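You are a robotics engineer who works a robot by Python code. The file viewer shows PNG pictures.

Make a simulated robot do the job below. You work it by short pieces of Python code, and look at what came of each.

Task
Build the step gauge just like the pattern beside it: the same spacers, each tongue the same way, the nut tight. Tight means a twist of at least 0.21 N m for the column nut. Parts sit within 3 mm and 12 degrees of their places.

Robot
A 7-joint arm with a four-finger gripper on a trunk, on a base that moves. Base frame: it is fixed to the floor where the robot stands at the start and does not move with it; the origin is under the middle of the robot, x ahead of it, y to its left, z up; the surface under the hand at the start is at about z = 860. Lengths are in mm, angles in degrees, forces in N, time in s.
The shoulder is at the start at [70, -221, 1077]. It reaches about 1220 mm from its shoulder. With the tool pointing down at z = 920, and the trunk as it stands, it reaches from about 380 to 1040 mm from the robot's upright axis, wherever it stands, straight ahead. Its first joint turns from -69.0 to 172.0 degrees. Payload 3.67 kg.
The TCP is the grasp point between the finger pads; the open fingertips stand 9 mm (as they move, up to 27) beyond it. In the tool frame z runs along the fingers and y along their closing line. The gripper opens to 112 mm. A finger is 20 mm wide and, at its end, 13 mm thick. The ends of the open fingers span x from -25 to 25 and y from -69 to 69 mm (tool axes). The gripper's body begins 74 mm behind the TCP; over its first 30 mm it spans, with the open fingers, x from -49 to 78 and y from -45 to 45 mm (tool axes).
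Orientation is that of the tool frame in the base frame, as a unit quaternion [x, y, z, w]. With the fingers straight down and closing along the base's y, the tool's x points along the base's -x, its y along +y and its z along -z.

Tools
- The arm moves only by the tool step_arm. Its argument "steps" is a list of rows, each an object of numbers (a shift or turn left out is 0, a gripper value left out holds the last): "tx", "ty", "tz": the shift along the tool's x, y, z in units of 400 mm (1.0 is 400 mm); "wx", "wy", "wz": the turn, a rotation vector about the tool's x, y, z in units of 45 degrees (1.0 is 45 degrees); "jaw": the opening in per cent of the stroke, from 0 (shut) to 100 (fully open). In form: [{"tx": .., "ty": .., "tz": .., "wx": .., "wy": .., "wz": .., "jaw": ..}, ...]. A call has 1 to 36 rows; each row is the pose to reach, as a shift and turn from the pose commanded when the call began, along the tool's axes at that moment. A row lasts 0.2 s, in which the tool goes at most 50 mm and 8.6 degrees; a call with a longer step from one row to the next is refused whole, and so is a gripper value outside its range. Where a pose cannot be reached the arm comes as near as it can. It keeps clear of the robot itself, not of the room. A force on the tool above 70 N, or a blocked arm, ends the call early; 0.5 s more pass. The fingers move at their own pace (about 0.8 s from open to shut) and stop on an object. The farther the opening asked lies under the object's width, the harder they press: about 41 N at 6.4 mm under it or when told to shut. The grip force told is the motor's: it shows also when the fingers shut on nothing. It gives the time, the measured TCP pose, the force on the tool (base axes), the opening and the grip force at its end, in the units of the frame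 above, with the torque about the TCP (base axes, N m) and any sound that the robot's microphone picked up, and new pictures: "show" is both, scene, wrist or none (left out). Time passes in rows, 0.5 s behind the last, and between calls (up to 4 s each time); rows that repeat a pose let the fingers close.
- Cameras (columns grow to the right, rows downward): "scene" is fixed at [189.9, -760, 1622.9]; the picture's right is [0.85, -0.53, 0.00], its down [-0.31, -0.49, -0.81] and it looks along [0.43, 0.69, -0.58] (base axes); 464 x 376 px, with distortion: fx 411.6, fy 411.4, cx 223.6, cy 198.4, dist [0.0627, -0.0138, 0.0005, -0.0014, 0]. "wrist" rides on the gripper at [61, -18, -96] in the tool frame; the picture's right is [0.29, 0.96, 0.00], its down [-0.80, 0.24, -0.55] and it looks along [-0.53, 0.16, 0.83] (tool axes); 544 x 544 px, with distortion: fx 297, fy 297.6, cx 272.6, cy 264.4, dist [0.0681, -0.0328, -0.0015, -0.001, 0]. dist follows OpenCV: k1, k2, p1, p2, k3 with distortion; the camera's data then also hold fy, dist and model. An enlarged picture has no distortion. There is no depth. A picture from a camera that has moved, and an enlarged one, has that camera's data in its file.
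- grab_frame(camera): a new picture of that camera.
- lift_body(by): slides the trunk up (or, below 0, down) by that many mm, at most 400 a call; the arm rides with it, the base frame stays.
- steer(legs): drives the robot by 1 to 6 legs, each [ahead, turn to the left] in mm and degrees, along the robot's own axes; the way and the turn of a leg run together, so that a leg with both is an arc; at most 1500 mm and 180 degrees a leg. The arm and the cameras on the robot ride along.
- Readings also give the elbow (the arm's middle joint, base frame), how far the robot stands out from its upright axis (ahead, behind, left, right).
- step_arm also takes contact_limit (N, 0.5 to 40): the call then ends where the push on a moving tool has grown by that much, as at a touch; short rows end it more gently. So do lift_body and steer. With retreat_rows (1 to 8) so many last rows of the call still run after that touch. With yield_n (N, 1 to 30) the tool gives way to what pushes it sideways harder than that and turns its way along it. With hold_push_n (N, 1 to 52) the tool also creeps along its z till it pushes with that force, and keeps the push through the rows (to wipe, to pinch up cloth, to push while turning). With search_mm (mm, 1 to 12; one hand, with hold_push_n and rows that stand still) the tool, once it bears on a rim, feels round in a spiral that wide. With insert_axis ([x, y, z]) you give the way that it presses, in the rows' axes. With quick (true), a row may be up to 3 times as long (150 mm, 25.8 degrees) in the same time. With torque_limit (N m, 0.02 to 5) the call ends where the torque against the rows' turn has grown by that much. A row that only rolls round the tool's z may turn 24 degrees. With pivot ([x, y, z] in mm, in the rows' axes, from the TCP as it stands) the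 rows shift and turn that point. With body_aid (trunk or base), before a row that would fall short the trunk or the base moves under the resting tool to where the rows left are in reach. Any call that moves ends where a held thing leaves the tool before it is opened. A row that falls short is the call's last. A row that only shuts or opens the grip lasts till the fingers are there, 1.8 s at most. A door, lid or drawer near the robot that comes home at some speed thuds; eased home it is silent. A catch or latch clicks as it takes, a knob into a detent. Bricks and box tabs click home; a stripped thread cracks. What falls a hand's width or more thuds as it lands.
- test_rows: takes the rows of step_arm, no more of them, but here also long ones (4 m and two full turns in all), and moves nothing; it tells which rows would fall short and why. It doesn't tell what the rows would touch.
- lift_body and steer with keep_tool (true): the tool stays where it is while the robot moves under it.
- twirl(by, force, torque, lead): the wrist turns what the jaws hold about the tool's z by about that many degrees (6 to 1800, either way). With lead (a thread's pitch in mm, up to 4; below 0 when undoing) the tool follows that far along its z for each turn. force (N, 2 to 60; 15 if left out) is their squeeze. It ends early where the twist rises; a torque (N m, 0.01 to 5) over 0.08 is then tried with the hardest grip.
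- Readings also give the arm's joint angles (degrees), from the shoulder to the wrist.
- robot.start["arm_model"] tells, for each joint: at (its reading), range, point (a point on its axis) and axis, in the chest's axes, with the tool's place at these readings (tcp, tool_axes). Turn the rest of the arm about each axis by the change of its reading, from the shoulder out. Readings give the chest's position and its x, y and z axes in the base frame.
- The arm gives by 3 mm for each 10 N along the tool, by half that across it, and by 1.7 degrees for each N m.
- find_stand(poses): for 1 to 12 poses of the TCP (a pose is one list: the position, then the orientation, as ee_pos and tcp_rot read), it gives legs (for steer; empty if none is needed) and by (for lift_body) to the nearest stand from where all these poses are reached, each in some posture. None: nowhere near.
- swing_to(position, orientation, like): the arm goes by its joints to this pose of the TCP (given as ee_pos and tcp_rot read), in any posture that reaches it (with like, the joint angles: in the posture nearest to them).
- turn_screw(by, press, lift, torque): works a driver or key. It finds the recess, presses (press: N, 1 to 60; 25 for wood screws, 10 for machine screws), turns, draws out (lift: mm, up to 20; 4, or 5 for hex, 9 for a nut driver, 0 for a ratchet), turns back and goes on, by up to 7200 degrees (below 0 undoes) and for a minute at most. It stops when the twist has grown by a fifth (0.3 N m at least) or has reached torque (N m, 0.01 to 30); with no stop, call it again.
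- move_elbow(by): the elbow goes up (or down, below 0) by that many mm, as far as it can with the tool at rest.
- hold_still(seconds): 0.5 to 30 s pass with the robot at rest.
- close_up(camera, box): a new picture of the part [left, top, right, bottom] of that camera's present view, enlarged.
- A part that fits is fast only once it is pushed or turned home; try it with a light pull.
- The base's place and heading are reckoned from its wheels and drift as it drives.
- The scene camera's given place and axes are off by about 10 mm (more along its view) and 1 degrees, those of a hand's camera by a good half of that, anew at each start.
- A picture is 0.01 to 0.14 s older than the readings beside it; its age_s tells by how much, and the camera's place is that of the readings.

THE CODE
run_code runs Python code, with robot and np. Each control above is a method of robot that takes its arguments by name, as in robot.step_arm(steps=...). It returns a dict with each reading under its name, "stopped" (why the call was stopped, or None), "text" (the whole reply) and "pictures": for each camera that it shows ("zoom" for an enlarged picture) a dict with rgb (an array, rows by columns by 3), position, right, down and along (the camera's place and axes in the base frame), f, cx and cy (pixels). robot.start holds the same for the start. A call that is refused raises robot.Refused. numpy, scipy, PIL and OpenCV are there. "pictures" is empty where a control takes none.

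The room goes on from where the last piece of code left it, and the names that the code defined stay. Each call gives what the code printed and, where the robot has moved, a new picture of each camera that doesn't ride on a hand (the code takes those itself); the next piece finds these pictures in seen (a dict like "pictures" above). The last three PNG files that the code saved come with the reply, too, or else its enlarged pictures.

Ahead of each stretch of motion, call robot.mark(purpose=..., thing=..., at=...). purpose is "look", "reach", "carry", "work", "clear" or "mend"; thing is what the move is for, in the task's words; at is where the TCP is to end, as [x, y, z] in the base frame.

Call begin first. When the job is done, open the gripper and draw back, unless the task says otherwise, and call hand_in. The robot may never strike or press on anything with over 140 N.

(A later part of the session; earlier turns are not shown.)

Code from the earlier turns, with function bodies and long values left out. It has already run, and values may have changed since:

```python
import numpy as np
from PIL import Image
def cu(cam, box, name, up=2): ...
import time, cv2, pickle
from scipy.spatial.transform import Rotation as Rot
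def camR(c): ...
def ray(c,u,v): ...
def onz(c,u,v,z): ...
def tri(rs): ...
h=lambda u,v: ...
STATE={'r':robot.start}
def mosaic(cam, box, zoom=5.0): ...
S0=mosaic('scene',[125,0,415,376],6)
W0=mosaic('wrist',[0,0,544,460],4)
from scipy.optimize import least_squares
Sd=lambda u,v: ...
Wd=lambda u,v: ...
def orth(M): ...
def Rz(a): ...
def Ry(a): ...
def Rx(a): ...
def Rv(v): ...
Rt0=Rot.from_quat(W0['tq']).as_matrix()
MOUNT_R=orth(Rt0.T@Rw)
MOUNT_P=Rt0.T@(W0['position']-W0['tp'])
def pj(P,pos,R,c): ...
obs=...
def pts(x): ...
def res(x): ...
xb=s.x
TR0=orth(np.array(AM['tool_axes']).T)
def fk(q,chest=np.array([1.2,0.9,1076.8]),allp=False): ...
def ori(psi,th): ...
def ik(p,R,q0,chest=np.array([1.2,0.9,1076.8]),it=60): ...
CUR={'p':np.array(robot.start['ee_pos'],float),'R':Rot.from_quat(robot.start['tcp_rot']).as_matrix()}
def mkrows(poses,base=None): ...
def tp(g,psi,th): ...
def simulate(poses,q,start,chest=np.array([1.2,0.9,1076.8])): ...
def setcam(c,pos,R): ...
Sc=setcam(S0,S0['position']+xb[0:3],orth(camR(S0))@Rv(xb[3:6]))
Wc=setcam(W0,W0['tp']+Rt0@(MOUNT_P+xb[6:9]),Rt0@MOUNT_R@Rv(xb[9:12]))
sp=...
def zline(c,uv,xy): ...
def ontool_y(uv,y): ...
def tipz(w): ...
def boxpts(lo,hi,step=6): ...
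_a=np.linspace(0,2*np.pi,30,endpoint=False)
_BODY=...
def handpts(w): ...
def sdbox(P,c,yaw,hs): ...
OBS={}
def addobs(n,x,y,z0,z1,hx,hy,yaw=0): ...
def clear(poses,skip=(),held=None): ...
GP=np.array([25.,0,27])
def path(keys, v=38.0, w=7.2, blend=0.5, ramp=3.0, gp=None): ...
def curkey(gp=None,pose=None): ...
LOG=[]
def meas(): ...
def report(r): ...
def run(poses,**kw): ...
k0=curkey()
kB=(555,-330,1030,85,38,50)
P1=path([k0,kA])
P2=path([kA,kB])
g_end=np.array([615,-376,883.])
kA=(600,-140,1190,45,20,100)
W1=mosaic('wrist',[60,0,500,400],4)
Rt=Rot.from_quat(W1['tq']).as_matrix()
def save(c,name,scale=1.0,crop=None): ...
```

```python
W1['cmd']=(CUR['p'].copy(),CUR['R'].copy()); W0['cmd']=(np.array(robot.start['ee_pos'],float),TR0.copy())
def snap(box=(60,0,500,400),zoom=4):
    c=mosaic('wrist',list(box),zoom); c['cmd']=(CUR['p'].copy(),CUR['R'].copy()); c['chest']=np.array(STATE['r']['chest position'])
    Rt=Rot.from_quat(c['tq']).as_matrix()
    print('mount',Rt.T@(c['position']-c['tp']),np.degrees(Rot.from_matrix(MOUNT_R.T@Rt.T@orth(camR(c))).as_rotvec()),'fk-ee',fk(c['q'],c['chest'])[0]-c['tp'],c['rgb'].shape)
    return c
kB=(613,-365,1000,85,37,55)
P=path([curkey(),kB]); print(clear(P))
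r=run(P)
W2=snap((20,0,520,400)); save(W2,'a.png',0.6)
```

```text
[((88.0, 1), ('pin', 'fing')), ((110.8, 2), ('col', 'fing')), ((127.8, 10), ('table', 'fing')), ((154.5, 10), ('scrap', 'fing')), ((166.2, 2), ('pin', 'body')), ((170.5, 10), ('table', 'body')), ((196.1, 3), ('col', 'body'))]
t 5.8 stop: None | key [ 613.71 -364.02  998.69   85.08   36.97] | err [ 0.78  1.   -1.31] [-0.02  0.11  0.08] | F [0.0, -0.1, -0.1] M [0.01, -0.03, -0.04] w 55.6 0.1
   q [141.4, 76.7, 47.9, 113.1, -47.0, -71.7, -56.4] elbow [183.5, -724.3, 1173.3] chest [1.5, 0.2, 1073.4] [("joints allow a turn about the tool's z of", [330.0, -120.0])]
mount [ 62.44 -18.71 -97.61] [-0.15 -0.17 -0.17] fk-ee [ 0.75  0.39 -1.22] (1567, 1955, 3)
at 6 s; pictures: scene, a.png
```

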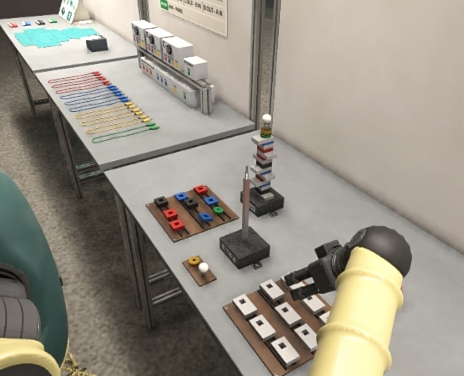

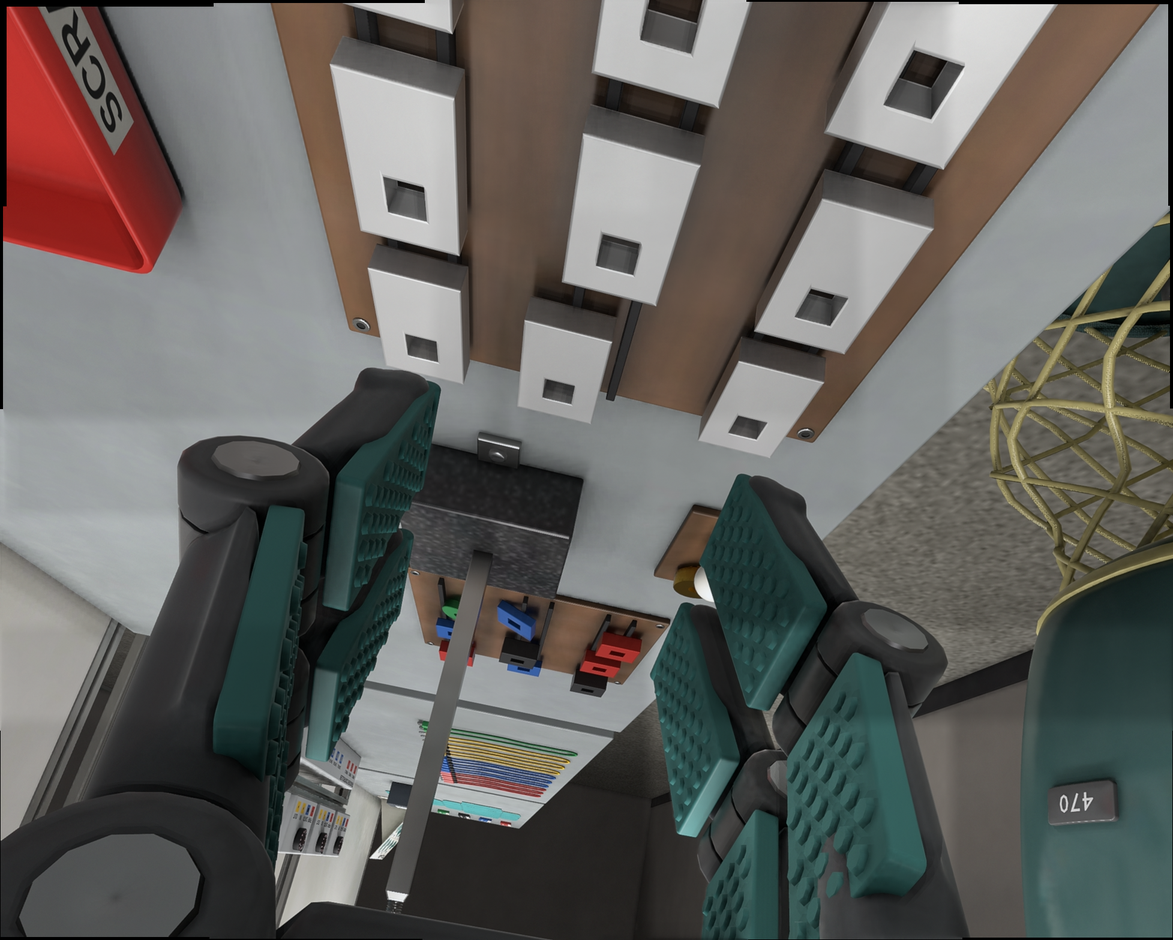

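```python
W2['chest']=np.array(STATE['r']['chest position'])
V={'S0':S0,'W0':W0,'W1':W1,'W2':W2}
D6=lambda u,v:np.array([(u+.5)/.6-.5,(v+.5)/.6-.5])
PO=[]
for k,(s_,w_) in obs.items():
    if k[0]=='f': continue
    if s_: PO.append(('S0',k,Sd(*s_)))
    if w_: PO.append(('W0',k,Wd(*w_)))
PO=[o for o in PO if not(o[0]=='S0' and o[1]=='b00')]
for k,(a,b) in sp.items():
    if k!='bluT': PO+= [('S0',k,Sd(*a)),('W0',k,Wd(*b))]
for k,p in dict(t00=(685,1751),t01=(786,1873),t02=(916,2004),t11=(934,1799),t12=(1050,1927),t21=(1074,1727),t22=(1194,1848),pin=(712,959)).items(): PO.append(('S0',k,Sd(*p)))
for k,p in dict(ss00=(851,302),ss01=(890,516),ss10=(545,421),ss11=(640,581),b00=(580,68),b10=(404,175),b01=(651,260),g00=(580,43),g10=(410,149),ball=(363,828),p10=(345,488),pin=(484,544),redA=(821,387),redB=(827,456),blkA=(845,525),blkB=(723,508),wash=(617,460),bluB=(638,510),redC=(667,569),nut=(815,112)).items(): PO.append(('W1',k,D6(*p)))
for k,p in dict(ts11=(361,324),ts01=(806,433),ss00=(661,626),ss10=(415,572),ss01=(621,681),b00=(573,537),g00=(583,479),b01=(558,598),t21=(405,199),t20=(422,347),t11=(619,254),t10=(559,391),t01=(822,306),t00=(748,427),t02=(924,83)).items(): PO.append(('W2',k,D6(*p)))
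# nominal mount, mean over readings
Ms=[Rot.from_quat(c['tq']).as_matrix().T@orth(camR(c)) for c in (W0,W1,W2)]
MOUNT_R=orth(sum(Ms)); MOUNT_P=np.array([61.,-18.4,-96.3])
T={}
def addv(n,v):
    for i,a in enumerate(np.atleast_1d(v)): T[f'{n}.{i}']=float(a)
def gv(T,n,k): return np.array([T[f'{n}.{i}'] for i in range(k)])
addv('S',xb[0:6]); addv('M',xb[6:12])
for n in('W0','W1','W2'): addv(n,np.zeros(6))
T.update(zt=869,zs=874,hb=38,ab=48,ztt=891,zball=1158,zpin=1138)
addv('ss',xb[16:21]);addv('ts',xb[21:26]);addv('b',xb[26:29]);addv('p',xb[29:32])
init=dict(redA=(540.5,112.7,891),redB=(546.6,169.7,891),blkA=(547.4,239.2,895),blkB=(623.9,186,895),bluA=(615.5,238,888),wash=(679.5,116,888),bluB=(685,169,888),redC=(684.6,237.6,891),nut=(517,-41,886),
 t00=(546.6,-224,891),t01=(547,-292,891),t02=(554,-362,891),t10=(627,-217,891),t11=(615,-292,891),t12=(615,-361,891),t20=(685,-223,891),t21=(685,-292,891),t22=(684.5,-361,891))
for k,v in init.items(): addv(k,v)
def toolpose(T,n):
    p,R=V[n]['cmd']; d=gv(T,n,6); return p+d[:3],Rv(d[3:])@R
def mount(T):
    m=gv(T,'M',6); return MOUNT_P+m[:3],MOUNT_R@Rv(m[3:])
def campose(T,n):
    if V[n]['cam']=='scene':
        d=gv(T,'S',6); return S0['position']+d[:3],orth(camR(S0))@Rv(d[3:])
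    p,R=toolpose(T,n); mp,mR=mount(T); return p+R@mp,R@mR
def P3(T):
    o={}
    def rect(n,cx,cy,yaw,ax,ay,z):
        for i in(0,1):
            for j in(0,1): o[n+str(i)+str(j)]=np.array([cx,cy,z])+Rz(yaw)@np.array([(2*i-1)*ax,(2*j-1)*ay,0])
    rect('ss',*gv(T,'ss',5),T['zs']); rect('ts',*gv(T,'ts',5),T['zs']); a=T['ab']
    rect('b',*gv(T,'b',3),a,a,T['zt']+T['hb']); rect('g',*gv(T,'b',3),a,a,T['zt']); rect('p',*gv(T,'p',3),a,a,T['zt']+T['hb'])
    o['ball']=np.r_[gv(T,'p',2),T['zball']]; o['pin']=np.r_[gv(T,'b',2),T['zpin']]
    for k in init: o[k]=gv(T,k,3) if k[0]!='t' else np.r_[gv(T,k,2),T['ztt']]
    return o
def solve(T,free,fun,**kw):
    T=dict(T)
    def f(x):
        T.update(zip(free,x)); return fun(T)
    s=least_squares(f,[T[k] for k in free],**kw); T.update(zip(free,s.x))
    try: sd=dict(zip(free,np.sqrt(np.diag(np.linalg.pinv(s.jac.T@s.jac)))))
    except Exception: sd=None
    return T,s,sd
def poseprior(T,n,sp_=0.7,sr=0.1):
    c=V[n]; p,R=toolpose(T,n)
    R2=orth(camR(c))@MOUNT_R.T; R1=Rot.from_quat(c['tq']).as_matrix(); Rm=orth(R1+R2)
    pm=(c['tp']+c['position']-Rm@MOUNT_P)/2
    return list((p-pm)/sp_)+list(np.degrees(Rot.from_matrix(R@Rm.T).as_rotvec())/sr)
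def fun(T):
    o=P3(T); C={n:campose(T,n) for n in V}; r=[]
    for n,k,uv in PO: r+=list((pj(o[k],*C[n],V[n])[0]-uv)/1.5)
    r+=list(gv(T,'S',6)/[10,10,10,1,1,1])+list(gv(T,'M',6)/[5,5,5,.6,.6,.6])
    for n in V:
        if n[0]=='W': r+=poseprior(T,n)
    return np.array(r)
free=[k for k in T if not(k[0]=='t' and k[1].isdigit() and k.endswith('.2'))]
T,s,sd=solve(T,free,fun,loss='soft_l1')
def show(T,names,sd=None):
    for n in names:
        ks=[k for k in T if k==n or k.startswith(n+'.')]
        print(n,np.array([T[k] for k in ks]),('+-'+str(np.array([sd.get(k,0) for k in ks]))) if sd else '')
print(s.cost); show(T,['S','M','W0','W1','W2','zt','zs','hb','ab','ztt','zpin','zball','b','p','ss','ts'],sd)
rr=fun(T)[:2*len(PO)].reshape(-1,2); print([(PO[i][:2],rr[i]) for i in np.where(np.abs(rr).max(1)>2)[0]])
for n in('W0','W1','W2'): print(n,np.array(poseprior(T,n,1,1)), V[n]['tp']-V[n]['cmd'][0], V[n]['position']-V[n]['cmd'][1]@MOUNT_P-V[n]['cmd'][0])
```

```text
37.32299902604885
S [-5.03 -3.68 -1.07  0.65 -1.1  -0.44] +-[5.83 5.25 5.18 0.11 0.22 0.17]
M [ 3.88  3.7  -2.97  0.13  0.12 -0.02] +-[2.99 2.84 4.34 0.12 0.21 0.18]
W0 [ 1.08 -0.06 -1.    0.08 -0.06  0.02] +-[0.72 0.77 0.64 0.09 0.09 0.08]
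W1 [ 1.34 -2.68 -1.5   0.32  0.15  0.11] +-[0.73 0.82 0.59 0.09 0.09 0.1 ]
W2 [ 1.06  0.24 -1.02  0.08  0.06 -0.06] +-[0.71 0.71 0.66 0.1  0.09 0.12]
zt [862.22] +-[5.29]
zs [867.01] +-[5.27]
hb [36.85] +-[0.59]
ab [48.66] +-[0.32]
ztt [885.35] +-[5.18]
zpin [1133.02] +-[4.67]
zball [1153.1] +-[4.59]
b [657.33 -68.91   0.15] +-[2.42 2.02 0.3 ]
p [826.31  90.06   0.13] +-[2.   2.52 0.42]
ss [617.73 168.96   0.1  102.33  97.35] +-[2.9  2.89 0.28 0.67 0.67]
ts [ 617.7  -307.14   -0.06  102.26   97.3 ] +-[2.74 2.15 0.29 0.72 0.67]
[(('S0', 'p00'), array([1.12, 3.09])), (('W1', 'b00'), array([-2.61, -0.41])), (('W1', 'g10'), array([ 6.07, -2.52])), (('W2', 'ss01'), array([-2.22,  1.19])), (('W2', 'b01'), array([-3.56, -0.08]))]
W0 [ 0.22  0.33 -0.3   0.02 -0.01  0.01] [0. 0. 0.] [ 1.64 -0.92 -1.48]
W1 [-0.46 -0.65  0.13 -0.04  0.04  0.09] [ 1.92 -1.98 -1.82] [ 1.83 -2.55 -1.85]
W2 [ 0.2   0.2   0.15  0.05  0.   -0.15] [ 0.78  1.   -1.31] [ 1.14 -0.93 -1.11]
at 6 s; pictures: none, as the robot has not moved
```

```python
from scipy.ndimage import map_coordinates, gaussian_filter
# ---- object model
T.update({'hw':16.5,'hh':6.5,'tl':37.5,'hc':6.0,'zc':1090.,'th.t':11.,'th.red':11.,'th.blu':8.,'th.blk':15.,'zr':874.5})
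SQ=[k for k in init if k not in('wash','nut')]+['bluT']
addv('bluT',(635,105,880))
for k in SQ:
    T[k+'.2']=0.; T[k+'.3']=0.; T[k+'.4']=0.; T[k+'.5']=0.   # x,y,dz,rx,ry,yaw (bottom centre of the hole, on the rails)
T['bluT.4']=20.; T['bluT.0']=631.5; T['bluT.1']=106; T['bluT.2']=0.
kind=lambda k:'t' if k[0]=='t' else k[:3]
def partbox(T,k,o,R):
    th=T['th.'+kind(k)]; hw=T['hw']
    lo=np.array([-hw,-(T['tl'] if kind(k)=='t' else hw),0]); hi=np.array([hw,hw,th])
    return dict(o=o,R=R,lo=lo,hi=hi,hole=T['hh'])
def traypose(T,k):
    d=gv(T,k,6); return np.array([d[0],d[1],T['zr']+d[2]]),Rz(d[5])@Ry(d[4])@Rx(d[3])
SEQ=[('t',0),('blk',0),('t',180),('blu',0),('t',-90),('red',0),('t',0),('blu',0),('t',-90),('blk',0),('t',180),('red',0),('t',0),('red',0),('t',180),('blu',0),('t',-90)]
def obj(T,name,view=None):
    a=T['ab']; zb=T['zt']+T['hb']
    if name in('b','p'):
        d=gv(T,name,3); return dict(o=np.array([d[0],d[1],T['zt']]),R=Rz(d[2]),lo=np.array([-a,-a,0]),hi=np.array([a,a,T['hb']]),hole=0)
    if name=='col':
        d=gv(T,'b',3); c=T['hc']; return dict(o=np.array([d[0],d[1],zb]),R=Rz(d[2]),lo=np.array([-c,-c,0]),hi=np.array([c,c,T['zc']-zb]),hole=0)
    if name.startswith('P'):
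        i=int(name[1:]); d=gv(T,'p',3); z=zb+sum(T['th.'+s[0]] for s in SEQ[:i])
        return partbox(T,SEQ[i][0],np.array([d[0],d[1],z]),Rz(d[2]+SEQ[i][1]))|dict(hole=0)
    if name.startswith('N'):
        i=int(name[1:]); d=gv(T,'b',3); z=zb+sum(T['th.'+s[0]] for s in SEQ[:i]); e=gv(T,name,4) if name+'.0' in T else np.zeros(4)
        return partbox(T,SEQ[i][0],np.array([d[0],d[1],z])+e[:3],Rz(d[2]+SEQ[i][1]+e[3]))
    if name.startswith('H'):   # held part: H<kind>_<view>, pose in the tool frame
        kd=name[1:].split('_')[0]; p,R=toolpose(T,view); d=gv(T,name,6); o0,R0=HELD0[name]
        return partbox(T,kd,p+R@(o0+R0@d[:3]),R@R0@Rv(d[3:]))
    return partbox(T,name,*traypose(T,name))
HELD0={}
EDG=[]
for ax in range(3):
    u,v=[i for i in range(3) if i!=ax]
    for a in(0,1):
        for b in(0,1): EDG.append((ax,u,a,v,b))
def edges(B):
    L=np.array([B['lo'],B['hi']]); E=[]
    for ax,u,a,v,b in EDG:
        p=np.zeros((2,3)); p[:,ax]=L[:,ax]; p[:,u]=L[a,u]; p[:,v]=L[b,v]; E.append(p)
    if B['hole']:
        h_=B['hole']; z=L[1,2]; c=[(-h_,-h_),(h_,-h_),(h_,h_),(-h_,h_)]
        for i in range(4): E.append(np.array([[*c[i],z],[*c[(i+1)%4],z]]))
    return np.array(E)@B['R'].T+B['o']
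def blocked(P,cp,B,shr=0.15):
    o=B['R'].T@(cp-B['o']); D=(P-B['o'])@B['R']-o
    with np.errstate(divide='ignore',invalid='ignore'):
        t1=(B['lo']+shr-o)/D; t2=(B['hi']-shr-o)/D
    tn=np.minimum(t1,t2).max(1); tf=np.maximum(t1,t2).min(1)
    return (tn<tf)&(tn<1)&(tf>0)
def handboxes(T,n):
    p,R=toolpose(T,n); w=V[n]['gw']; tz=tipz(w); out=[]
    for sx in(1,-1):
        for sy in(1,-1):
            for lo,hi in[((4,w/2-.5,tz-42),(26,w/2+14.5,tz+1)),((3,w/2,tz-60),(28,w/2+21,tz-38)),((3,min(w/2,18),-76),(28,max(w/2+18,38),tz-55))]:
                a=np.array(lo)*[sx,sy,1]; b=np.array(hi)*[sx,sy,1]; out.append(dict(o=p,R=R,lo=np.minimum(a,b),hi=np.maximum(a,b)))
    out.append(dict(o=p,R=R,lo=np.array([-36,-45,-160.]),hi=np.array([33,45,-78.])))
    return out
def prep(c):
    if 'lab' not in c:
        a=np.sqrt(c['rgb'].astype(np.float32)+4)*16
        c['lab']=[gaussian_filter(a[...,i],1.0) for i in range(3)]
    return c['lab']
def detect(T,n,names,rng,occ=None,minlen=14,thr=2.2):
    c=V[n]; I=prep(c); cp,cR=campose(T,n); H_,W_=I[0].shape
    Bs={k:obj(T,k,n) for k in set(names)|set(occ or [])}
    oc=dict(Bs)
    if c['cam']=='wrist': oc.update({'h%d'%i:b for i,b in enumerate(handboxes(T,n))})
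    out=[]
    for k in names:
        E=edges(Bs[k])
        for j,e in enumerate(E):
            if (((e-cp)@cR)[:,2]<20).any(): continue
            uv=pj(e,cp,cR,c); L=np.linalg.norm(uv[1]-uv[0])
            if L<minlen or L>6000: continue
            ts=np.linspace(0.08,0.92,int(min(max(L/3,8),90))); P=e[0]+ts[:,None]*(e[1]-e[0]); U=pj(P,cp,cR,c)
            ok=(U[:,0]>rng+12)&(U[:,0]<W_-rng-12)&(U[:,1]>rng+12)&(U[:,1]<H_-rng-12)
            if ok.sum()<5: continue
            for kk,b in oc.items():
                ok&=~blocked(P,cp,b,0.15 if (kk==k or kk[0] in 'PNbpc') else -0.3)
                if ok.sum()<5: break
            if ok.sum()<5: continue
            U=U[ok]; tt=ts[ok]
            Lv=np.linalg.norm(U[-1]-U[0])
            if Lv<minlen*.7: continue
            d=(uv[1]-uv[0])/L; nn=np.array([-d[1],d[0]]); st=0.5; off=np.arange(-rng-2,rng+2.01,st)
            X=U[:,None,:]+off[None,:,None]*nn
            pr=np.stack([map_coordinates(a,[X[...,1],X[...,0]],order=1) for a in I],-1)
            g=np.gradient(pr,st,axis=1)
            s_=(U-U.mean(0))@d/(Lv/2); best=None; sl=np.arange(-rng*.6,rng*.6+.01,0.5)
            sc=np.zeros((len(sl),len(off)))
            for a_,m in enumerate(sl):
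                idx=np.clip(np.arange(len(off))[None,:]+(m*s_/st)[:,None],0,len(off)-1.001); i0=idx.astype(int); fr=(idx-i0)[...,None]
                rows=np.arange(len(U))[:,None]; gm=(g[rows,i0]*(1-fr)+g[rows,i0+1]*fr).mean(0); sc[a_]=np.linalg.norm(gm,axis=1)/1.732
            wgt=np.exp(-.5*(off/(rng*.9))**2)[None,:]*np.exp(-.5*(sl/(rng*.9))**2)[:,None]
            a_,b_=np.unravel_index(np.argmax(np.sqrt(sc)*wgt*((sc>=np.roll(sc,1,1))&(sc>=np.roll(sc,-1,1)))),sc.shape)
            a_=max(0,a_-2)+np.argmax(sc[max(0,a_-2):a_+3,b_])
            if b_<3 or b_>len(off)-4 or sc[a_,b_]<thr: continue
            y0,y1,y2=sc[a_,b_-1:b_+2]; o_=off[b_]+st*np.clip(.5*(y0-y2)/(y0-2*y1+y2-1e-9),-1,1)
            A=U[0]+nn*(o_+sl[a_]*s_[0]); Bq=U[-1]+nn*(o_+sl[a_]*s_[-1])
            dd=(Bq-A)/np.linalg.norm(Bq-A); n2=np.array([-dd[1],dd[0]])
            depth=((P.mean(0)-cp)@cR)[2]; sig=np.hypot(0.5+6/np.sqrt(Lv*max(sc[a_,b_],1)),0.10*c['f']/depth)
            out.append((n,k,j,tt[0],tt[-1],n2,float(n2@A),sig,A,Bq))
    return out
def group(M):
    G={}
    for m in M: G.setdefault((m[0],m[1]),[]).append(m)
    return {k:(np.array([m[2] for m in v]),np.array([[m[3],m[4]] for m in v]),np.array([m[5] for m in v]),np.array([m[6] for m in v]),np.array([m[7] for m in v])) for k,v in G.items()}
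def eres(T,G):
    C={}; E={}; r=[]
    for (n,k),(j,t,nn,d,sig) in G.items():
        if n not in C: C[n]=campose(T,n)
        kk=(k,n) if k[0]=='H' else k
        if kk not in E: E[kk]=edges(obj(T,k,n))
        e=E[kk][j]; P=e[:,:1]+t[...,None]*(e[:,1:]-e[:,:1]); U=pj(P.reshape(-1,3),*C[n],V[n]).reshape(-1,2,2)
        r.append((((U*nn[:,None]).sum(2)-d[:,None])/sig[:,None]).ravel())
    return np.concatenate(r)
def overlay(T,n,names,M=None,name='a.png',scale=1,crop=None):
    c=V[n]; im=c['rgb'].copy(); cp,cR=campose(T,n); Bs={k:obj(T,k,n) for k in names}
    for k in names:
        for e in edges(Bs[k]):
            if (((e-cp)@cR)[:,2]<20).any(): continue
            P=e[0]+np.linspace(0,1,25)[:,None]*(e[1]-e[0]); ok=np.ones(25,bool)
            for b in Bs.values(): ok&=~blocked(P,cp,b)
            for u in pj(P[ok],cp,cR,c):
                if abs(u).max()<9000: cv2.circle(im,(int(u[0]*8),int(u[1]*8)),int(8*max(1,.8/scale)),(0,255,0),-1,cv2.LINE_AA,3)
    for m in M or []:
        if m[0]==n:
            for u in m[8:10]: cv2.circle(im,(int(u[0]*8),int(u[1]*8)),int(8*max(1.5,1.3/scale)),(255,0,255),-1,cv2.LINE_AA,3)
    save(im,name,scale,crop)
ALL=SQ+['b','p','col']+['P%d'%i for i in range(17)]
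overlay(T,'S0',ALL,None,'a.png',1,(100,650,1000,1650)); overlay(T,'W2',ALL,None,'b.png',.6,(400,0,1800,1300))
```

```text
at 6 s; pictures: a.png, b.png
```

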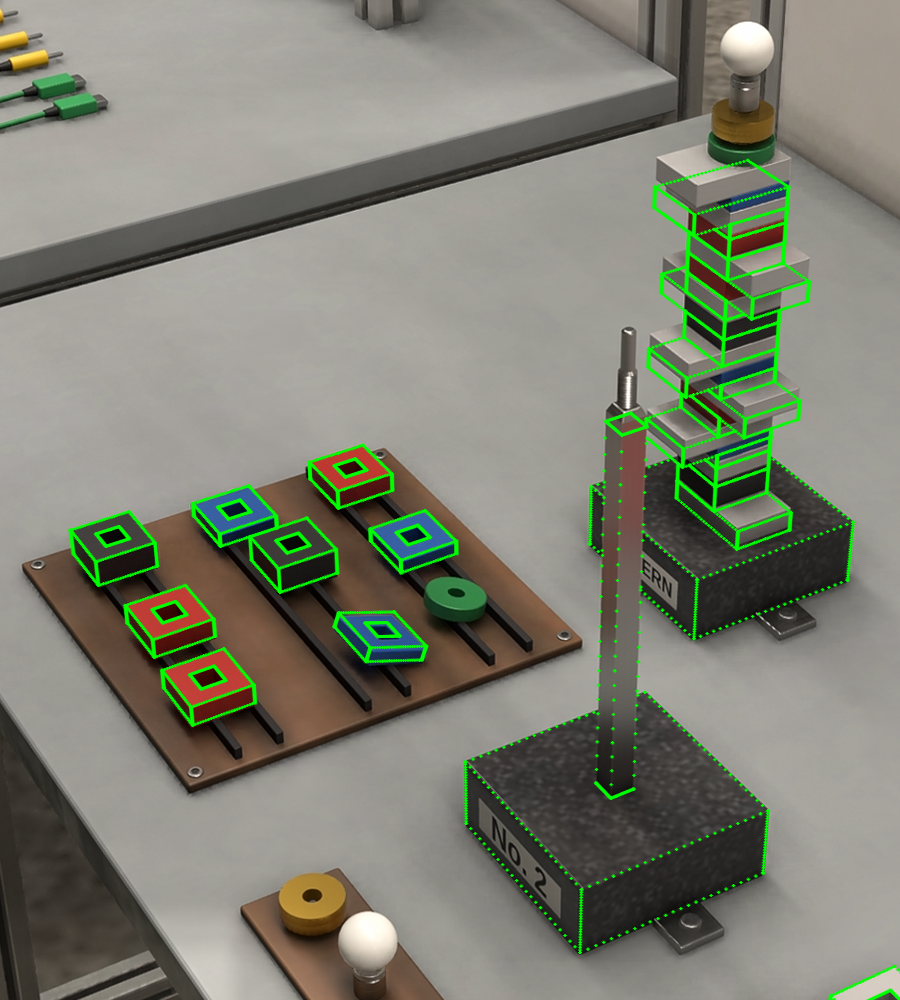

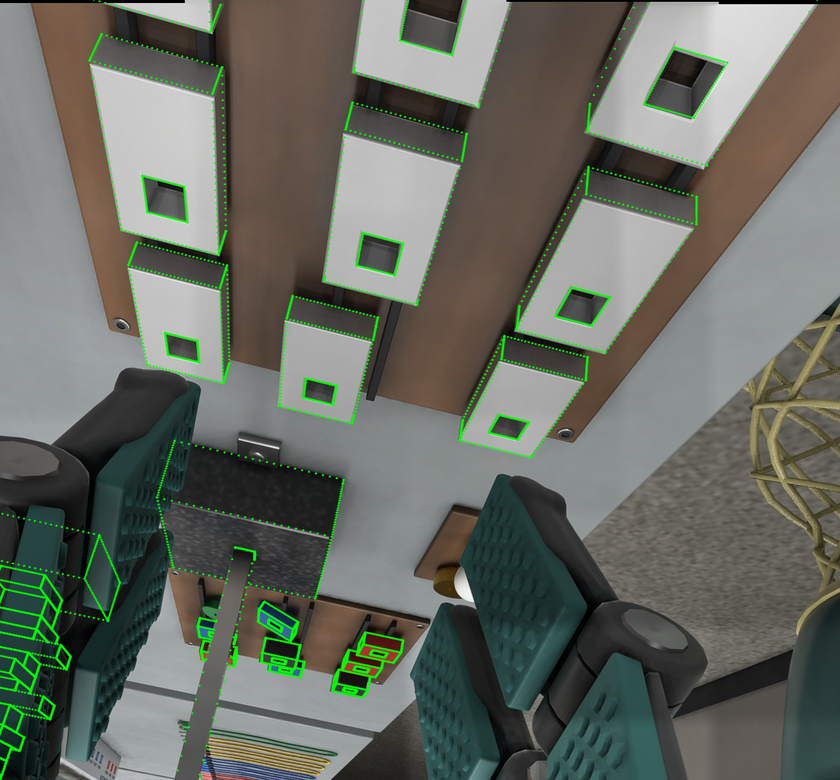

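```python
T.update({'th.t':11.8,'th.red':11.8,'th.blu':7.9,'th.blk':15.8,'zr':873.7,'zc':1092.})
VN={'S0':ALL,'W0':ALL,'W1':ALL,'W2':SQ+['b','col']}
def priors(T,views):
    r=list(gv(T,'S',6)/[10,10,10,1,1,1])+list(gv(T,'M',6)/[5,5,5,.6,.6,.6])
    for n in views:
        if n[0]=='W': r+=poseprior(T,n)
    for k in SQ:
        if k!='bluT': r+=list(gv(T,k,6)[2:5]/[.2,.3,.3])
    return np.array(r)
POs=[o for o in PO if o[1][:2] in('ss','ts') or o[1] in('ball','pin','wash','nut')]
def P3b(T):
    o={}
    for n in('ss','ts'):
        cx,cy,yaw,ax,ay=gv(T,n,5)
        for i in(0,1):
            for j in(0,1): o[n+str(i)+str(j)]=np.array([cx,cy,T['zs']])+Rz(yaw)@np.array([(2*i-1)*ax,(2*j-1)*ay,0])
    o['ball']=np.r_[gv(T,'p',2),T['zball']]; o['pin']=np.r_[gv(T,'b',2),T['zpin']]; o['wash']=gv(T,'wash',3); o['nut']=gv(T,'nut',3); return o
def pres(T):
    o=P3b(T); C={n:campose(T,n) for n in set(a[0] for a in POs)}
    return np.concatenate([(pj(o[k],*C[n],V[n])[0]-uv)/2.5 for n,k,uv in POs])
free=[k for k in T if k!='ztt']
for rng in(9,5):
    t0=time.time()
    M=sum([detect(T,n,VN[n],rng) for n in VN],[]); G=group(M); t1=time.time()
    T,s,sd=solve(T,free,lambda T:np.r_[eres(T,G),pres(T),priors(T,V)],loss='cauchy',f_scale=2.,max_nfev=12)
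    e=eres(T,G); print(rng,len(M),np.median(np.abs(e)),(np.abs(e)>3).mean(),t1-t0,time.time()-t1)
show(T,['S','M','W0','W1','W2','zt','zs','zr','hb','ab','hw','hh','tl','hc','zc','th','zpin','zball','b','p','wash','nut'],sd); show(T,SQ)
```

```text
9 951 0.6925576375900853 0.09621451104100946 12.272047758102417 21.30489444732666
5 947 0.4297371800607796 0.03695881731784583 8.535643100738525 39.57050275802612
S [-3.9  -3.62 -0.88  0.63 -1.17 -0.47] +-[4.33 4.39 4.37 0.03 0.15 0.11]
M [ 3.78  3.64 -3.46  0.18  0.23 -0.03] +-[2.45 2.22 3.92 0.07 0.15 0.12]
W0 [ 1.06 -0.24 -0.76  0.08 -0.07 -0.  ] +-[0.67 0.65 0.52 0.08 0.06 0.06]
W1 [ 1.34 -2.26 -1.78  0.33  0.15  0.05] +-[0.62 0.54 0.5  0.06 0.06 0.06]
W2 [ 1.1   0.13 -0.96  0.07  0.03  0.06] +-[0.68 0.64 0.61 0.06 0.08 0.06]
zt [861.38] +-[4.54]
zs [866.87] +-[4.55]
zr [873.38] +-[4.51]
hb [38.86] +-[0.25]
ab [48.99] +-[0.26]
hw [16.78] +-[0.09]
hh [6.35] +-[0.04]
tl [36.74] +-[0.2]
hc [5.85] +-[0.05]
zc [1094.73] +-[4.12]
th [12.15 11.82  7.85 16.  ] +-[0.08 0.08 0.08 0.12]
zpin [1133.45] +-[4.09]
zball [1153.39] +-[4.06]
b [656.79 -69.02   0.11] +-[1.97 1.69 0.2 ]
p [825.55  90.34   0.19] +-[1.62 2.01 0.19]
wash [681.56 115.84 880.79] +-[2.22 2.39 4.82]
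nut [517.32 -43.29 878.93] +-[2.6  1.99 4.71]
redA [540.93 111.69  -0.     0.15   0.09   0.08] 
redB [547.41 169.33   0.1    0.14   0.    -0.04] 
blkA [547.83 239.42  -0.06   0.05   0.14   0.34] 
blkB [624.77 185.5   -0.05   0.06  -0.07  -2.77] 
bluA [616.95 238.92   0.08  -0.01  -0.08   0.15] 
bluB [686.43 169.63   0.05   0.26  -0.02   0.09] 
redC [686.26 239.14  -0.03   0.1    0.04  -0.08] 
t00 [ 548.04 -227.94   -0.16   -0.2    -0.05   -0.03] 
t01 [ 548.14 -297.3    -0.06    0.01   -0.03    0.02] 
t02 [ 555.59 -367.62    0.02    0.01   -0.01   -1.04] 
t10 [ 629.22 -221.33   -0.12   -0.11   -0.11    0.06] 
t11 [ 617.54 -297.17   -0.06   -0.04   -0.05    0.02] 
t12 [ 617.61 -366.66    0.05    0.1    -0.05    0.04] 
t20 [ 686.83 -227.72   -0.01   -0.14   -0.07    0.02] 
t21 [ 686.88 -297.12    0.1     0.     -0.05    0.06] 
t22 [ 686.91 -366.56    0.17    0.11    0.02    0.15] 
bluT [630.57 105.39   0.07   1.48  21.35   3.47]
at 6 s; pictures: none, as the robot has not moved
```

```python
def padlines(T,n,tz=None,w=None,xs=(5,25),L=40):
    w=V[n]['gw'] if w is None else w; tz=tipz(w) if tz is None else tz; p,R=toolpose(T,n); out=[]
    for sx in(1,-1):
        for sy in(1,-1):
            c=np.array([[sx*xs[0],sy*w/2,tz-L],[sx*xs[0],sy*w/2,tz],[sx*xs[1],sy*w/2,tz],[sx*xs[1],sy*w/2,tz-L]])
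            out.append(pj(c@R.T+p,*campose(T,n),V[n]))
    return out
def padview(T,n,name,pad=90,sc=1.0,gain=1.8,**kw):
    im=(V[n]['rgb'].astype(float)*gain).clip(0,255).astype(np.uint8).copy(); L=padlines(T,n,**kw)
    for u in L: cv2.polylines(im,[(u*8).astype(np.int32)],False,(255,0,255),1,cv2.LINE_AA,3)
    cr=[]
    for sy in(1,0):
        u=np.r_[L[sy][1:3],L[sy+2][1:3]]; cx,cy=(u.min(0)+u.max(0))/2; cx+= -50 if sy==1 else 50
        box=(int(cx-230),int(cy-270),int(cx+230),int(cy+330)); print(n,box); cr.append(np.array(Image.fromarray(im).crop(box)))
    save(np.concatenate(cr,1),name,sc)
padview(T,'W0','a.png'); padview(T,'W2','b.png')
```

```text
W0 (194, 553, 654, 1153)
W0 (1317, 821, 1777, 1421)
W2 (436, 562, 896, 1162)
W2 (989, 685, 1449, 1285)
at 6 s; pictures: a.png, b.png
```

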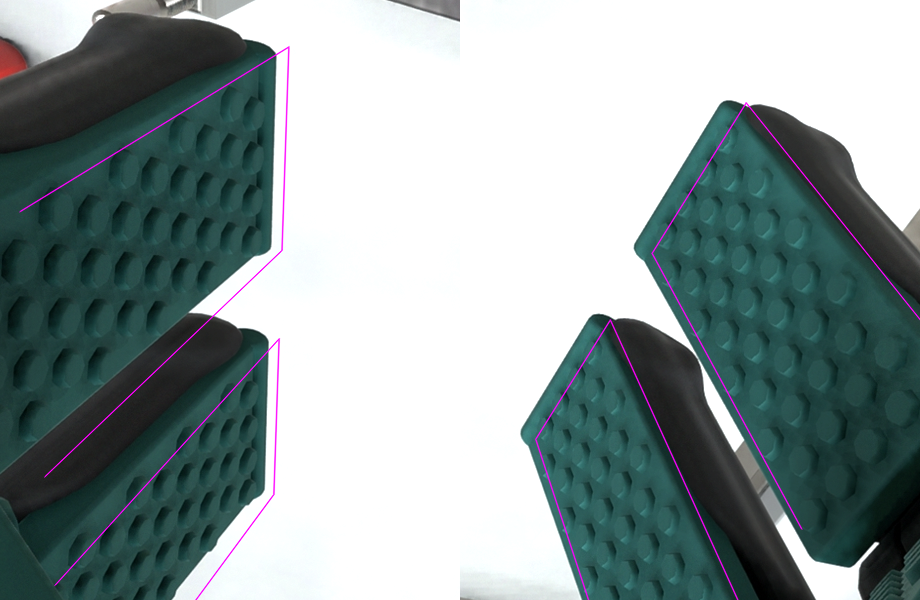

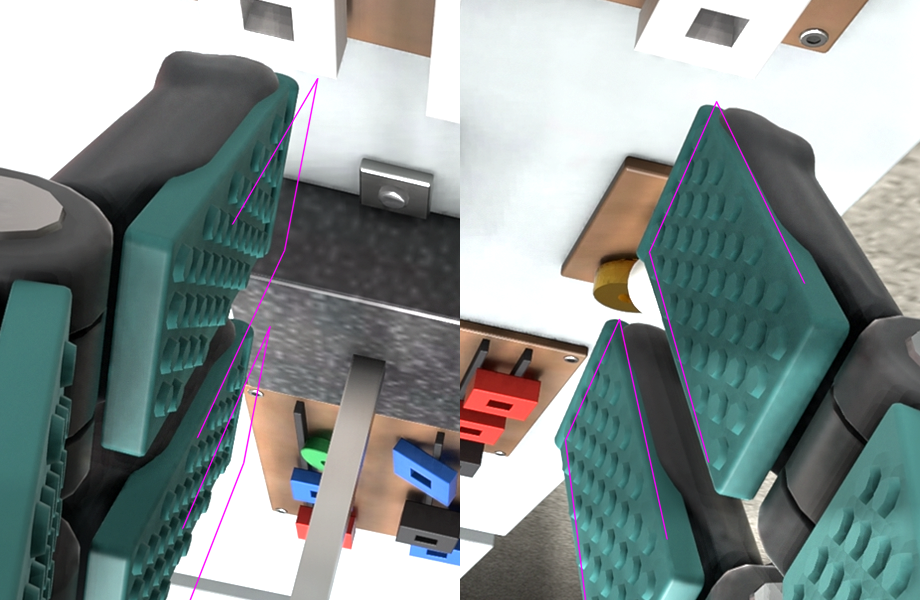

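```python
FO=[('W0',25,-1,(194+276,553+46)),('W0',5,-1,(194+272,553+254)),('W0',-5,-1,(194+268,553+335)),('W0',-25,-1,(194+264,553+496)),
('W0',25,1,(857+726,821+97)),('W0',5,1,(857+632,821+250)),('W0',-5,1,(857+596,821+311)),('W0',-25,1,(857+518,821+436)),
('W2',25,-1,(436+300,562+79)),('W2',5,-1,(436+270,562+250)),('W2',-5,-1,(436+254,562+322)),
('W2',25,1,(529+704,685+103)),('W2',5,1,(529+636,685+250)),('W2',-5,1,(529+607,685+319)),('W2',-25,1,(529+554,685+441))]
T.update({'fd':0.,'fx1':5.2,'fx2':24.8,'fz.W0':9.,'fz.W2':25.9})
def fres(T):
    mp,mR=mount(T); r=[]
    for n,x,sy,uv in FO:
        P=np.array([np.sign(x)*(T['fx2'] if abs(x)>10 else T['fx1']),sy*(V[n]['gw']/2+T['fd']),T['fz.'+n]])
        r+=list((pj(P,mp,mR,V[n])[0]-uv)/2.5)
    return np.r_[r,T['fd']/.5,(T['fx2']-24.8)/.4,(T['fx1']-5.2)/.4,(T['fz.W0']-9)/.5]
free=[k for k in T if k!='ztt']
T,s,sd=solve(T,free,lambda T:np.r_[eres(T,G),pres(T),fres(T),priors(T,V)],loss='cauchy',f_scale=2.,max_nfev=10)
show(T,['S','M','W0','W1','W2','zt','zr','hw','hh','hc','zc','zpin','b','fd','fx1','fx2','fz','t12'],sd); print(fres(T))
```

```text
S [-5.93 -4.16  0.04  0.63 -1.12 -0.44] +-[1.73 1.87 1.49 0.03 0.09 0.06]
M [ 4.66  5.13 -4.31  0.18  0.19  0.03] +-[0.39 0.27 0.82 0.06 0.1  0.07]
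W0 [ 1.25 -1.07 -0.89  0.07 -0.07  0.01] +-[0.6  0.77 0.51 0.07 0.06 0.06]
W1 [ 2.21 -2.48 -1.8   0.32  0.12  0.05] +-[0.53 0.56 0.45 0.06 0.06 0.06]
W2 [ 1.64  0.78 -0.93  0.06 -0.02  0.06] +-[0.72 0.79 0.57 0.06 0.06 0.06]
zt [861.21] +-[0.99]
zr [873.25] +-[0.97]
hw [16.8] +-[0.04]
hh [6.36] +-[0.02]
hc [5.86] +-[0.05]
zc [1094.9] +-[0.9]
zpin [1133.65] +-[0.96]
b [656.19 -68.78   0.06] +-[0.58 0.66 0.13]
fd [0.13] +-[0.25]
fx1 [4.79] +-[0.15]
fx2 [25.2] +-[0.19]
fz [ 9.37 25.74] +-[0.6  0.74]
t12 [ 616.64 -366.9     0.05    0.09   -0.05   -0.01] +-[0.75 0.88 0.15 0.23 0.25 0.21]
[-0.11 -0.08 -0.68 -1.18  0.04 -0.01 -0.03 -1.44  0.46  0.45  0.69  0.19 -0.48  1.2   1.04 -0.4   0.87 -0.26  0.04  1.06  1.09  1.32 -0.75 -0.85 -0.29  1.4
  0.08 -0.55 -0.26 -0.16  0.26  1.   -1.02  0.74]
at 6 s; pictures: none, as the robot has not moved
```

```python
CUR['p']=CUR['p']+np.array([1.6,0.,-1.1])
def sync_obs():
    OBS.clear(); bx,by,_=gv(T,'b',3); px,py,_=gv(T,'p',3); zb=T['zt']+T['hb']
    addobs('table',740,-100,700,T['zs'],260,700); addobs('base2',bx,by,860,zb,49,49); addobs('col',bx,by,900,T['zc']+5,6,6); addobs('pin',bx,by,1100,T['zpin']+1,4,4)
    addobs('pbase',px,py,860,zb,49,49); addobs('pattern',px,py,900,1167,37,37); addobs('scrap',833,-335,860,900,58,85); addobs('wall',1040,0,0,2000,40,1500)
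    for k,(x,y,z1,hh_) in dict(ball=(517,-92,915,12),nut=(517,-43,881,14),wash=(681,116,882,14)).items():
        if k not in USED: addobs(k,x,y,866,z1,hh_,hh_)
    for k in [k for k in SQ if k not in USED]+['N%d'%i for i in range(NST)]:
        B=obj(T,k); c=B['o']+B['R']@(B['lo']+B['hi'])/2; hs=(B['hi']-B['lo'])/2
        if k=='bluT': hs=hs+np.array([0,0,6])
        OBS[k]=(c,np.degrees(np.arctan2(B['R'][1,0],B['R'][0,0])),hs)
USED=set(); NST=0; sync_obs()
TH=40.
o,R_=traypose(T,'t12'); g=o+np.array([0,-12.5,1.2])
kG=(*g,90,TH,46); kP=(g[0],g[1]-8,g[2]+40,90,TH,46)
P=path([curkey(),kP,kG],v=28); print(len(P),clear(P))
r=run(P)
W3=snap((90,60,450,400),4); V['W3']=W3; addv('W3',np.zeros(6)); save(W3,'a.png',.6)
```

```text
8 [((6.2, 7), ('t12', 'fing')), ((8.0, 7), ('table', 'fing')), ((8.8, 7), ('t02', 'fing')), ((16.1, 6), ('t22', 'fing')), ((22.0, 7), ('t11', 'fing')), ((26.5, 7), ('t21', 'fing')), ((26.6, 7), ('t01', 'fing'))]
t 8.0 stop: None | key [ 614.92 -379.38  875.84   90.13   40.17] | err [-1.64 -0.1   1.35] [0.17 0.12 0.13] | F [-0.2, -0.2, -0.6] M [-0.03, 0.0, 0.0] w 45.8 0.0
   q [132.6, 78.1, 42.7, 111.7, -46.3, -65.2, -71.5] elbow [181.9, -725.2, 1143.1] chest [1.5, 0.2, 1073.4] [("joints allow a turn about the tool's z of", [340.0, -100.0])]
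mount [ 61.21 -18.38 -95.44] [-0.12  0.06 -0.04] fk-ee [ 2.03  0.45 -1.31] (1340, 1418, 3)
at 8 s; pictures: scene, a.png
```

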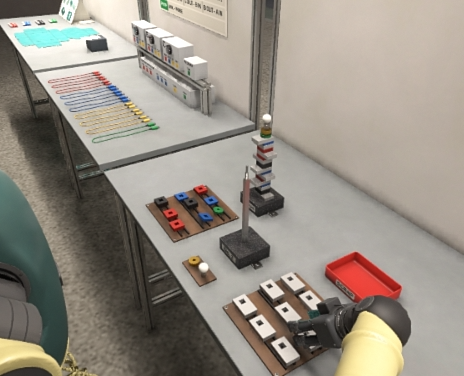

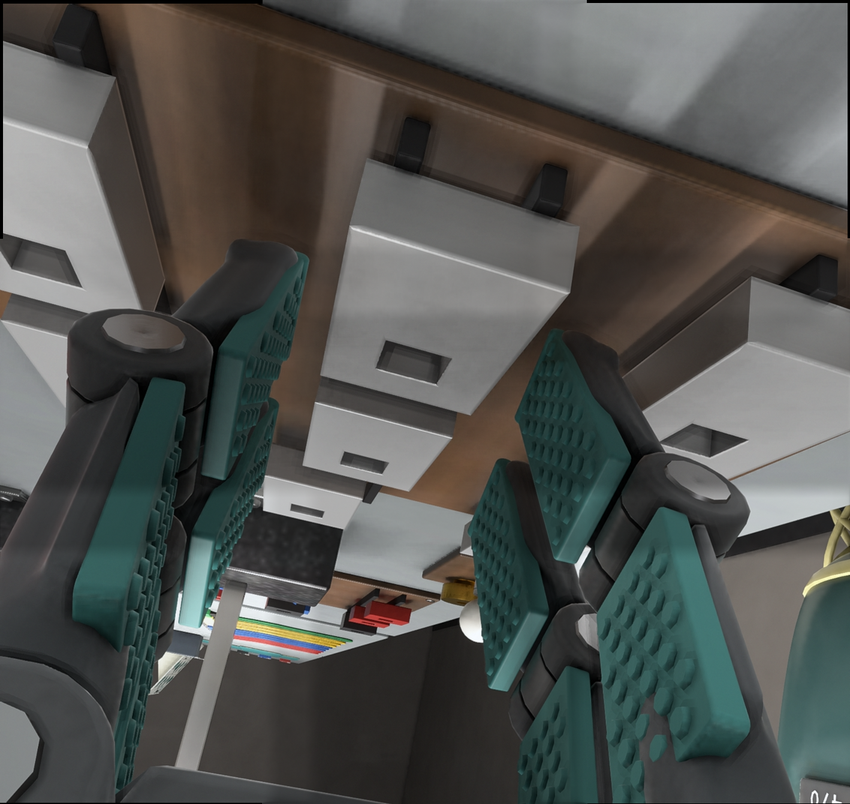

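```python
def initview(n,c):
    V[n]=c; R2=orth(camR(c))@MOUNT_R.T; R1=Rot.from_quat(c['tq']).as_matrix(); Rm=orth(R1+R2); pm=(c['tp']+c['position']-Rm@MOUNT_P)/2
    addv(n,np.r_[pm-c['cmd'][0],np.degrees(Rot.from_matrix(Rm@c['cmd'][1].T).as_rotvec())])
MEAS={}
def locate(n,names,extra=(),prior=None,rngs=(24,10,5),occ=None,quiet=False):
    global T
    free=[f'{n}.{i}' for i in range(6)]+list(extra)
    for rng in rngs:
        M=detect(T,n,names,rng,occ=occ); G=group(M)
        T,s,sd=solve(T,free,lambda T:np.r_[eres(T,G),poseprior(T,n,0.8,0.08),prior(T) if prior else []],loss='cauchy',f_scale=rng/3,max_nfev=25)
    e=eres(T,G); MEAS[n]=M
    if not quiet:
        print(n,'edges',len(M),'med %.2f out %.2f'%(np.median(np.abs(e)),(np.abs(e)>3).mean()),'true-cmd',gv(T,n,6),'sd',np.array([sd[f'{n}.{i}'] for i in range(6)]),'true-read',np.array(poseprior(T,n,1,1)))
        print('   true key',curkey(pose=toolpose(T,n))[:5])
    return sd
initview('W3',W3); VN['W3']=[k for k in SQ if k[0]=='t']+['b','col']
locate('W3',VN['W3']); overlay(T,'W3',VN['W3'],MEAS['W3'],'a.png',.6); padview(T,'W3','b.png')
```

```text
W3 edges 54 med 0.67 out 0.03 true-cmd [-0.01  0.61  1.68  0.22  0.09  0.16] sd [0.04 0.07 0.04 0.02 0.03 0.03] true-read [ 1.69  0.5   0.68 -0.01 -0.03 -0.01]
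   true key [ 616.58 -378.66  876.17   90.16   40.22]
W3 (199, 345, 659, 945)
W3 (669, 445, 1129, 1045)
at 8 s; pictures: a.png, b.png
```

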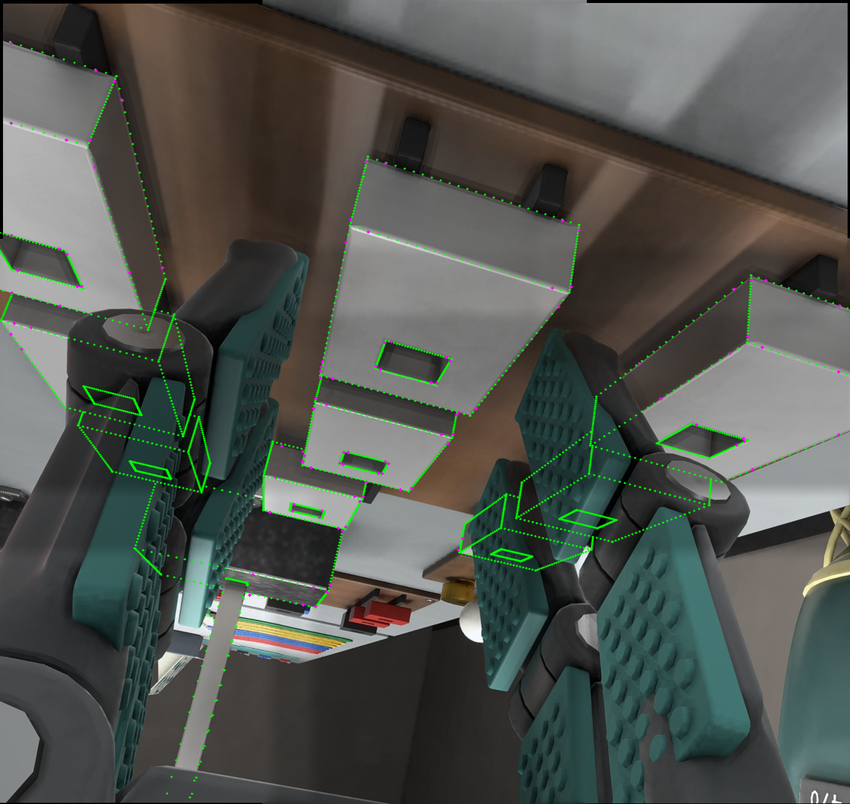

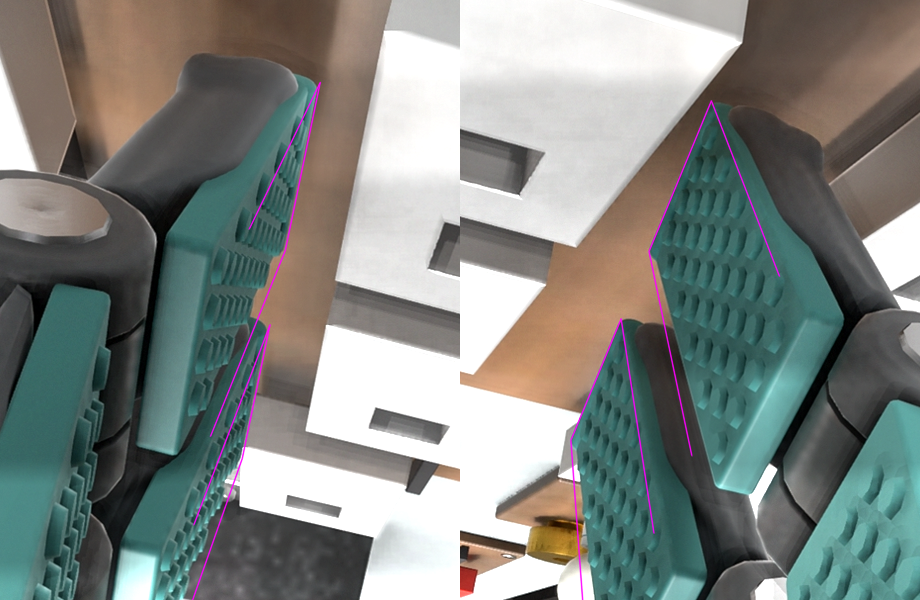

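```python
r=run([(CUR['p'],CUR['R'],26.5)])
print(r['text'])
W4=snap((150,120,400,330),4); initview('W4',W4)
def addheld(n,kd,o_tool,R_tool):
    nm=f'H{kd}_{n}'; HELD0[nm]=(np.array(o_tool),np.array(R_tool)); addv(nm,np.zeros(6)); return nm
def inhand(nm):
    d=gv(T,nm,6); o0,R0=HELD0[nm]; return o0+R0@d[:3],R0@Rv(d[3:])
p,R=toolpose(T,'W3'); o,Rp=traypose(T,'t12'); nm=addheld('W4','t',R.T@(o-p),R.T@Rp)
USED.add('t12')
sd=locate('W4',[nm]+[k for k in SQ if k[0]=='t' and k not in USED]+['b'],extra=[f'{nm}.{i}' for i in range(6)],prior=lambda T:gv(T,nm,6)/[3,3,3,5,5,5])
show(T,[nm],sd); overlay(T,'W4',[nm,'t11','t10'],MEAS['W4'],'a.png',.8)
```

```text
t 9.2 stop: None | key [ 615.49 -380.72  876.74   90.12   40.28] | err [-1.24 -1.5   2.25] [ 0.28 -0.13  0.12] | F [0.2, -1.5, 1.5] M [0.04, 0.06, 0.06] w 34.1 40.8
   q [132.7, 78.3, 42.7, 111.9, -46.5, -65.1, -71.5] elbow [185.7, -726.0, 1143.6] chest [1.5, 0.2, 1073.4] [('mean force', [-0.18, 0.11, 0.89]), ("joints allow a turn about the tool's z of", [340.0, -100.0])]
t: 9.2
ee_pos: [615.4, -379.1, 913.5]
tcp_rot: [0.665, -0.663, -0.243, -0.244]
ft_force: [0.2, -1.5, 1.5]
mean force: [-0.18, 0.11, 0.89]
moment: [0.04, 0.06, 0.06]
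grip_width: 34.1
gripper_force: 40.8
joint angles: [132.7, 78.3, 42.7, 111.9, -46.5, -65.1, -71.5]
elbow: [185.7, -726.0, 1143.6]
joints allow a turn about the tool's z of: [340.0, -100.0]
trunk travel left (down, up): [-525.0, 315.0]
robot x, y, heading: [-0.2, -0.3, -0.3]
stands out: [676.0, 280.0, 300.0, 814.0]
chest position: [1.5, 0.2, 1073.4]
chest axes: [[1.0, 0.0, -0.0002], [0.0, 1.0, 0.0008], [0.0002, -0.0008, 1.0]]
mount [ 61.73 -18.84 -95.51] [0.03 0.05 0.04] fk-ee [ 0.78  1.96 -2.12] (830, 991, 3)
W4 edges 37 med 0.46 out 0.00 true-cmd [-0.13  0.39  2.33  0.2  -0.13  0.14] sd [0.09 0.22 0.08 0.03 0.06 0.04] true-read [ 0.91  1.92  0.64 -0.06 -0.02  0.01]
   true key [ 616.6  -378.88  876.83   90.14   40.2 ]
Ht_W4 [ 0.27 -0.38 -0.4  -0.81 -0.26  0.12] +-[0.09 0.24 0.14 0.19 0.27 0.14]
at 9 s; pictures: scene, a.png
```

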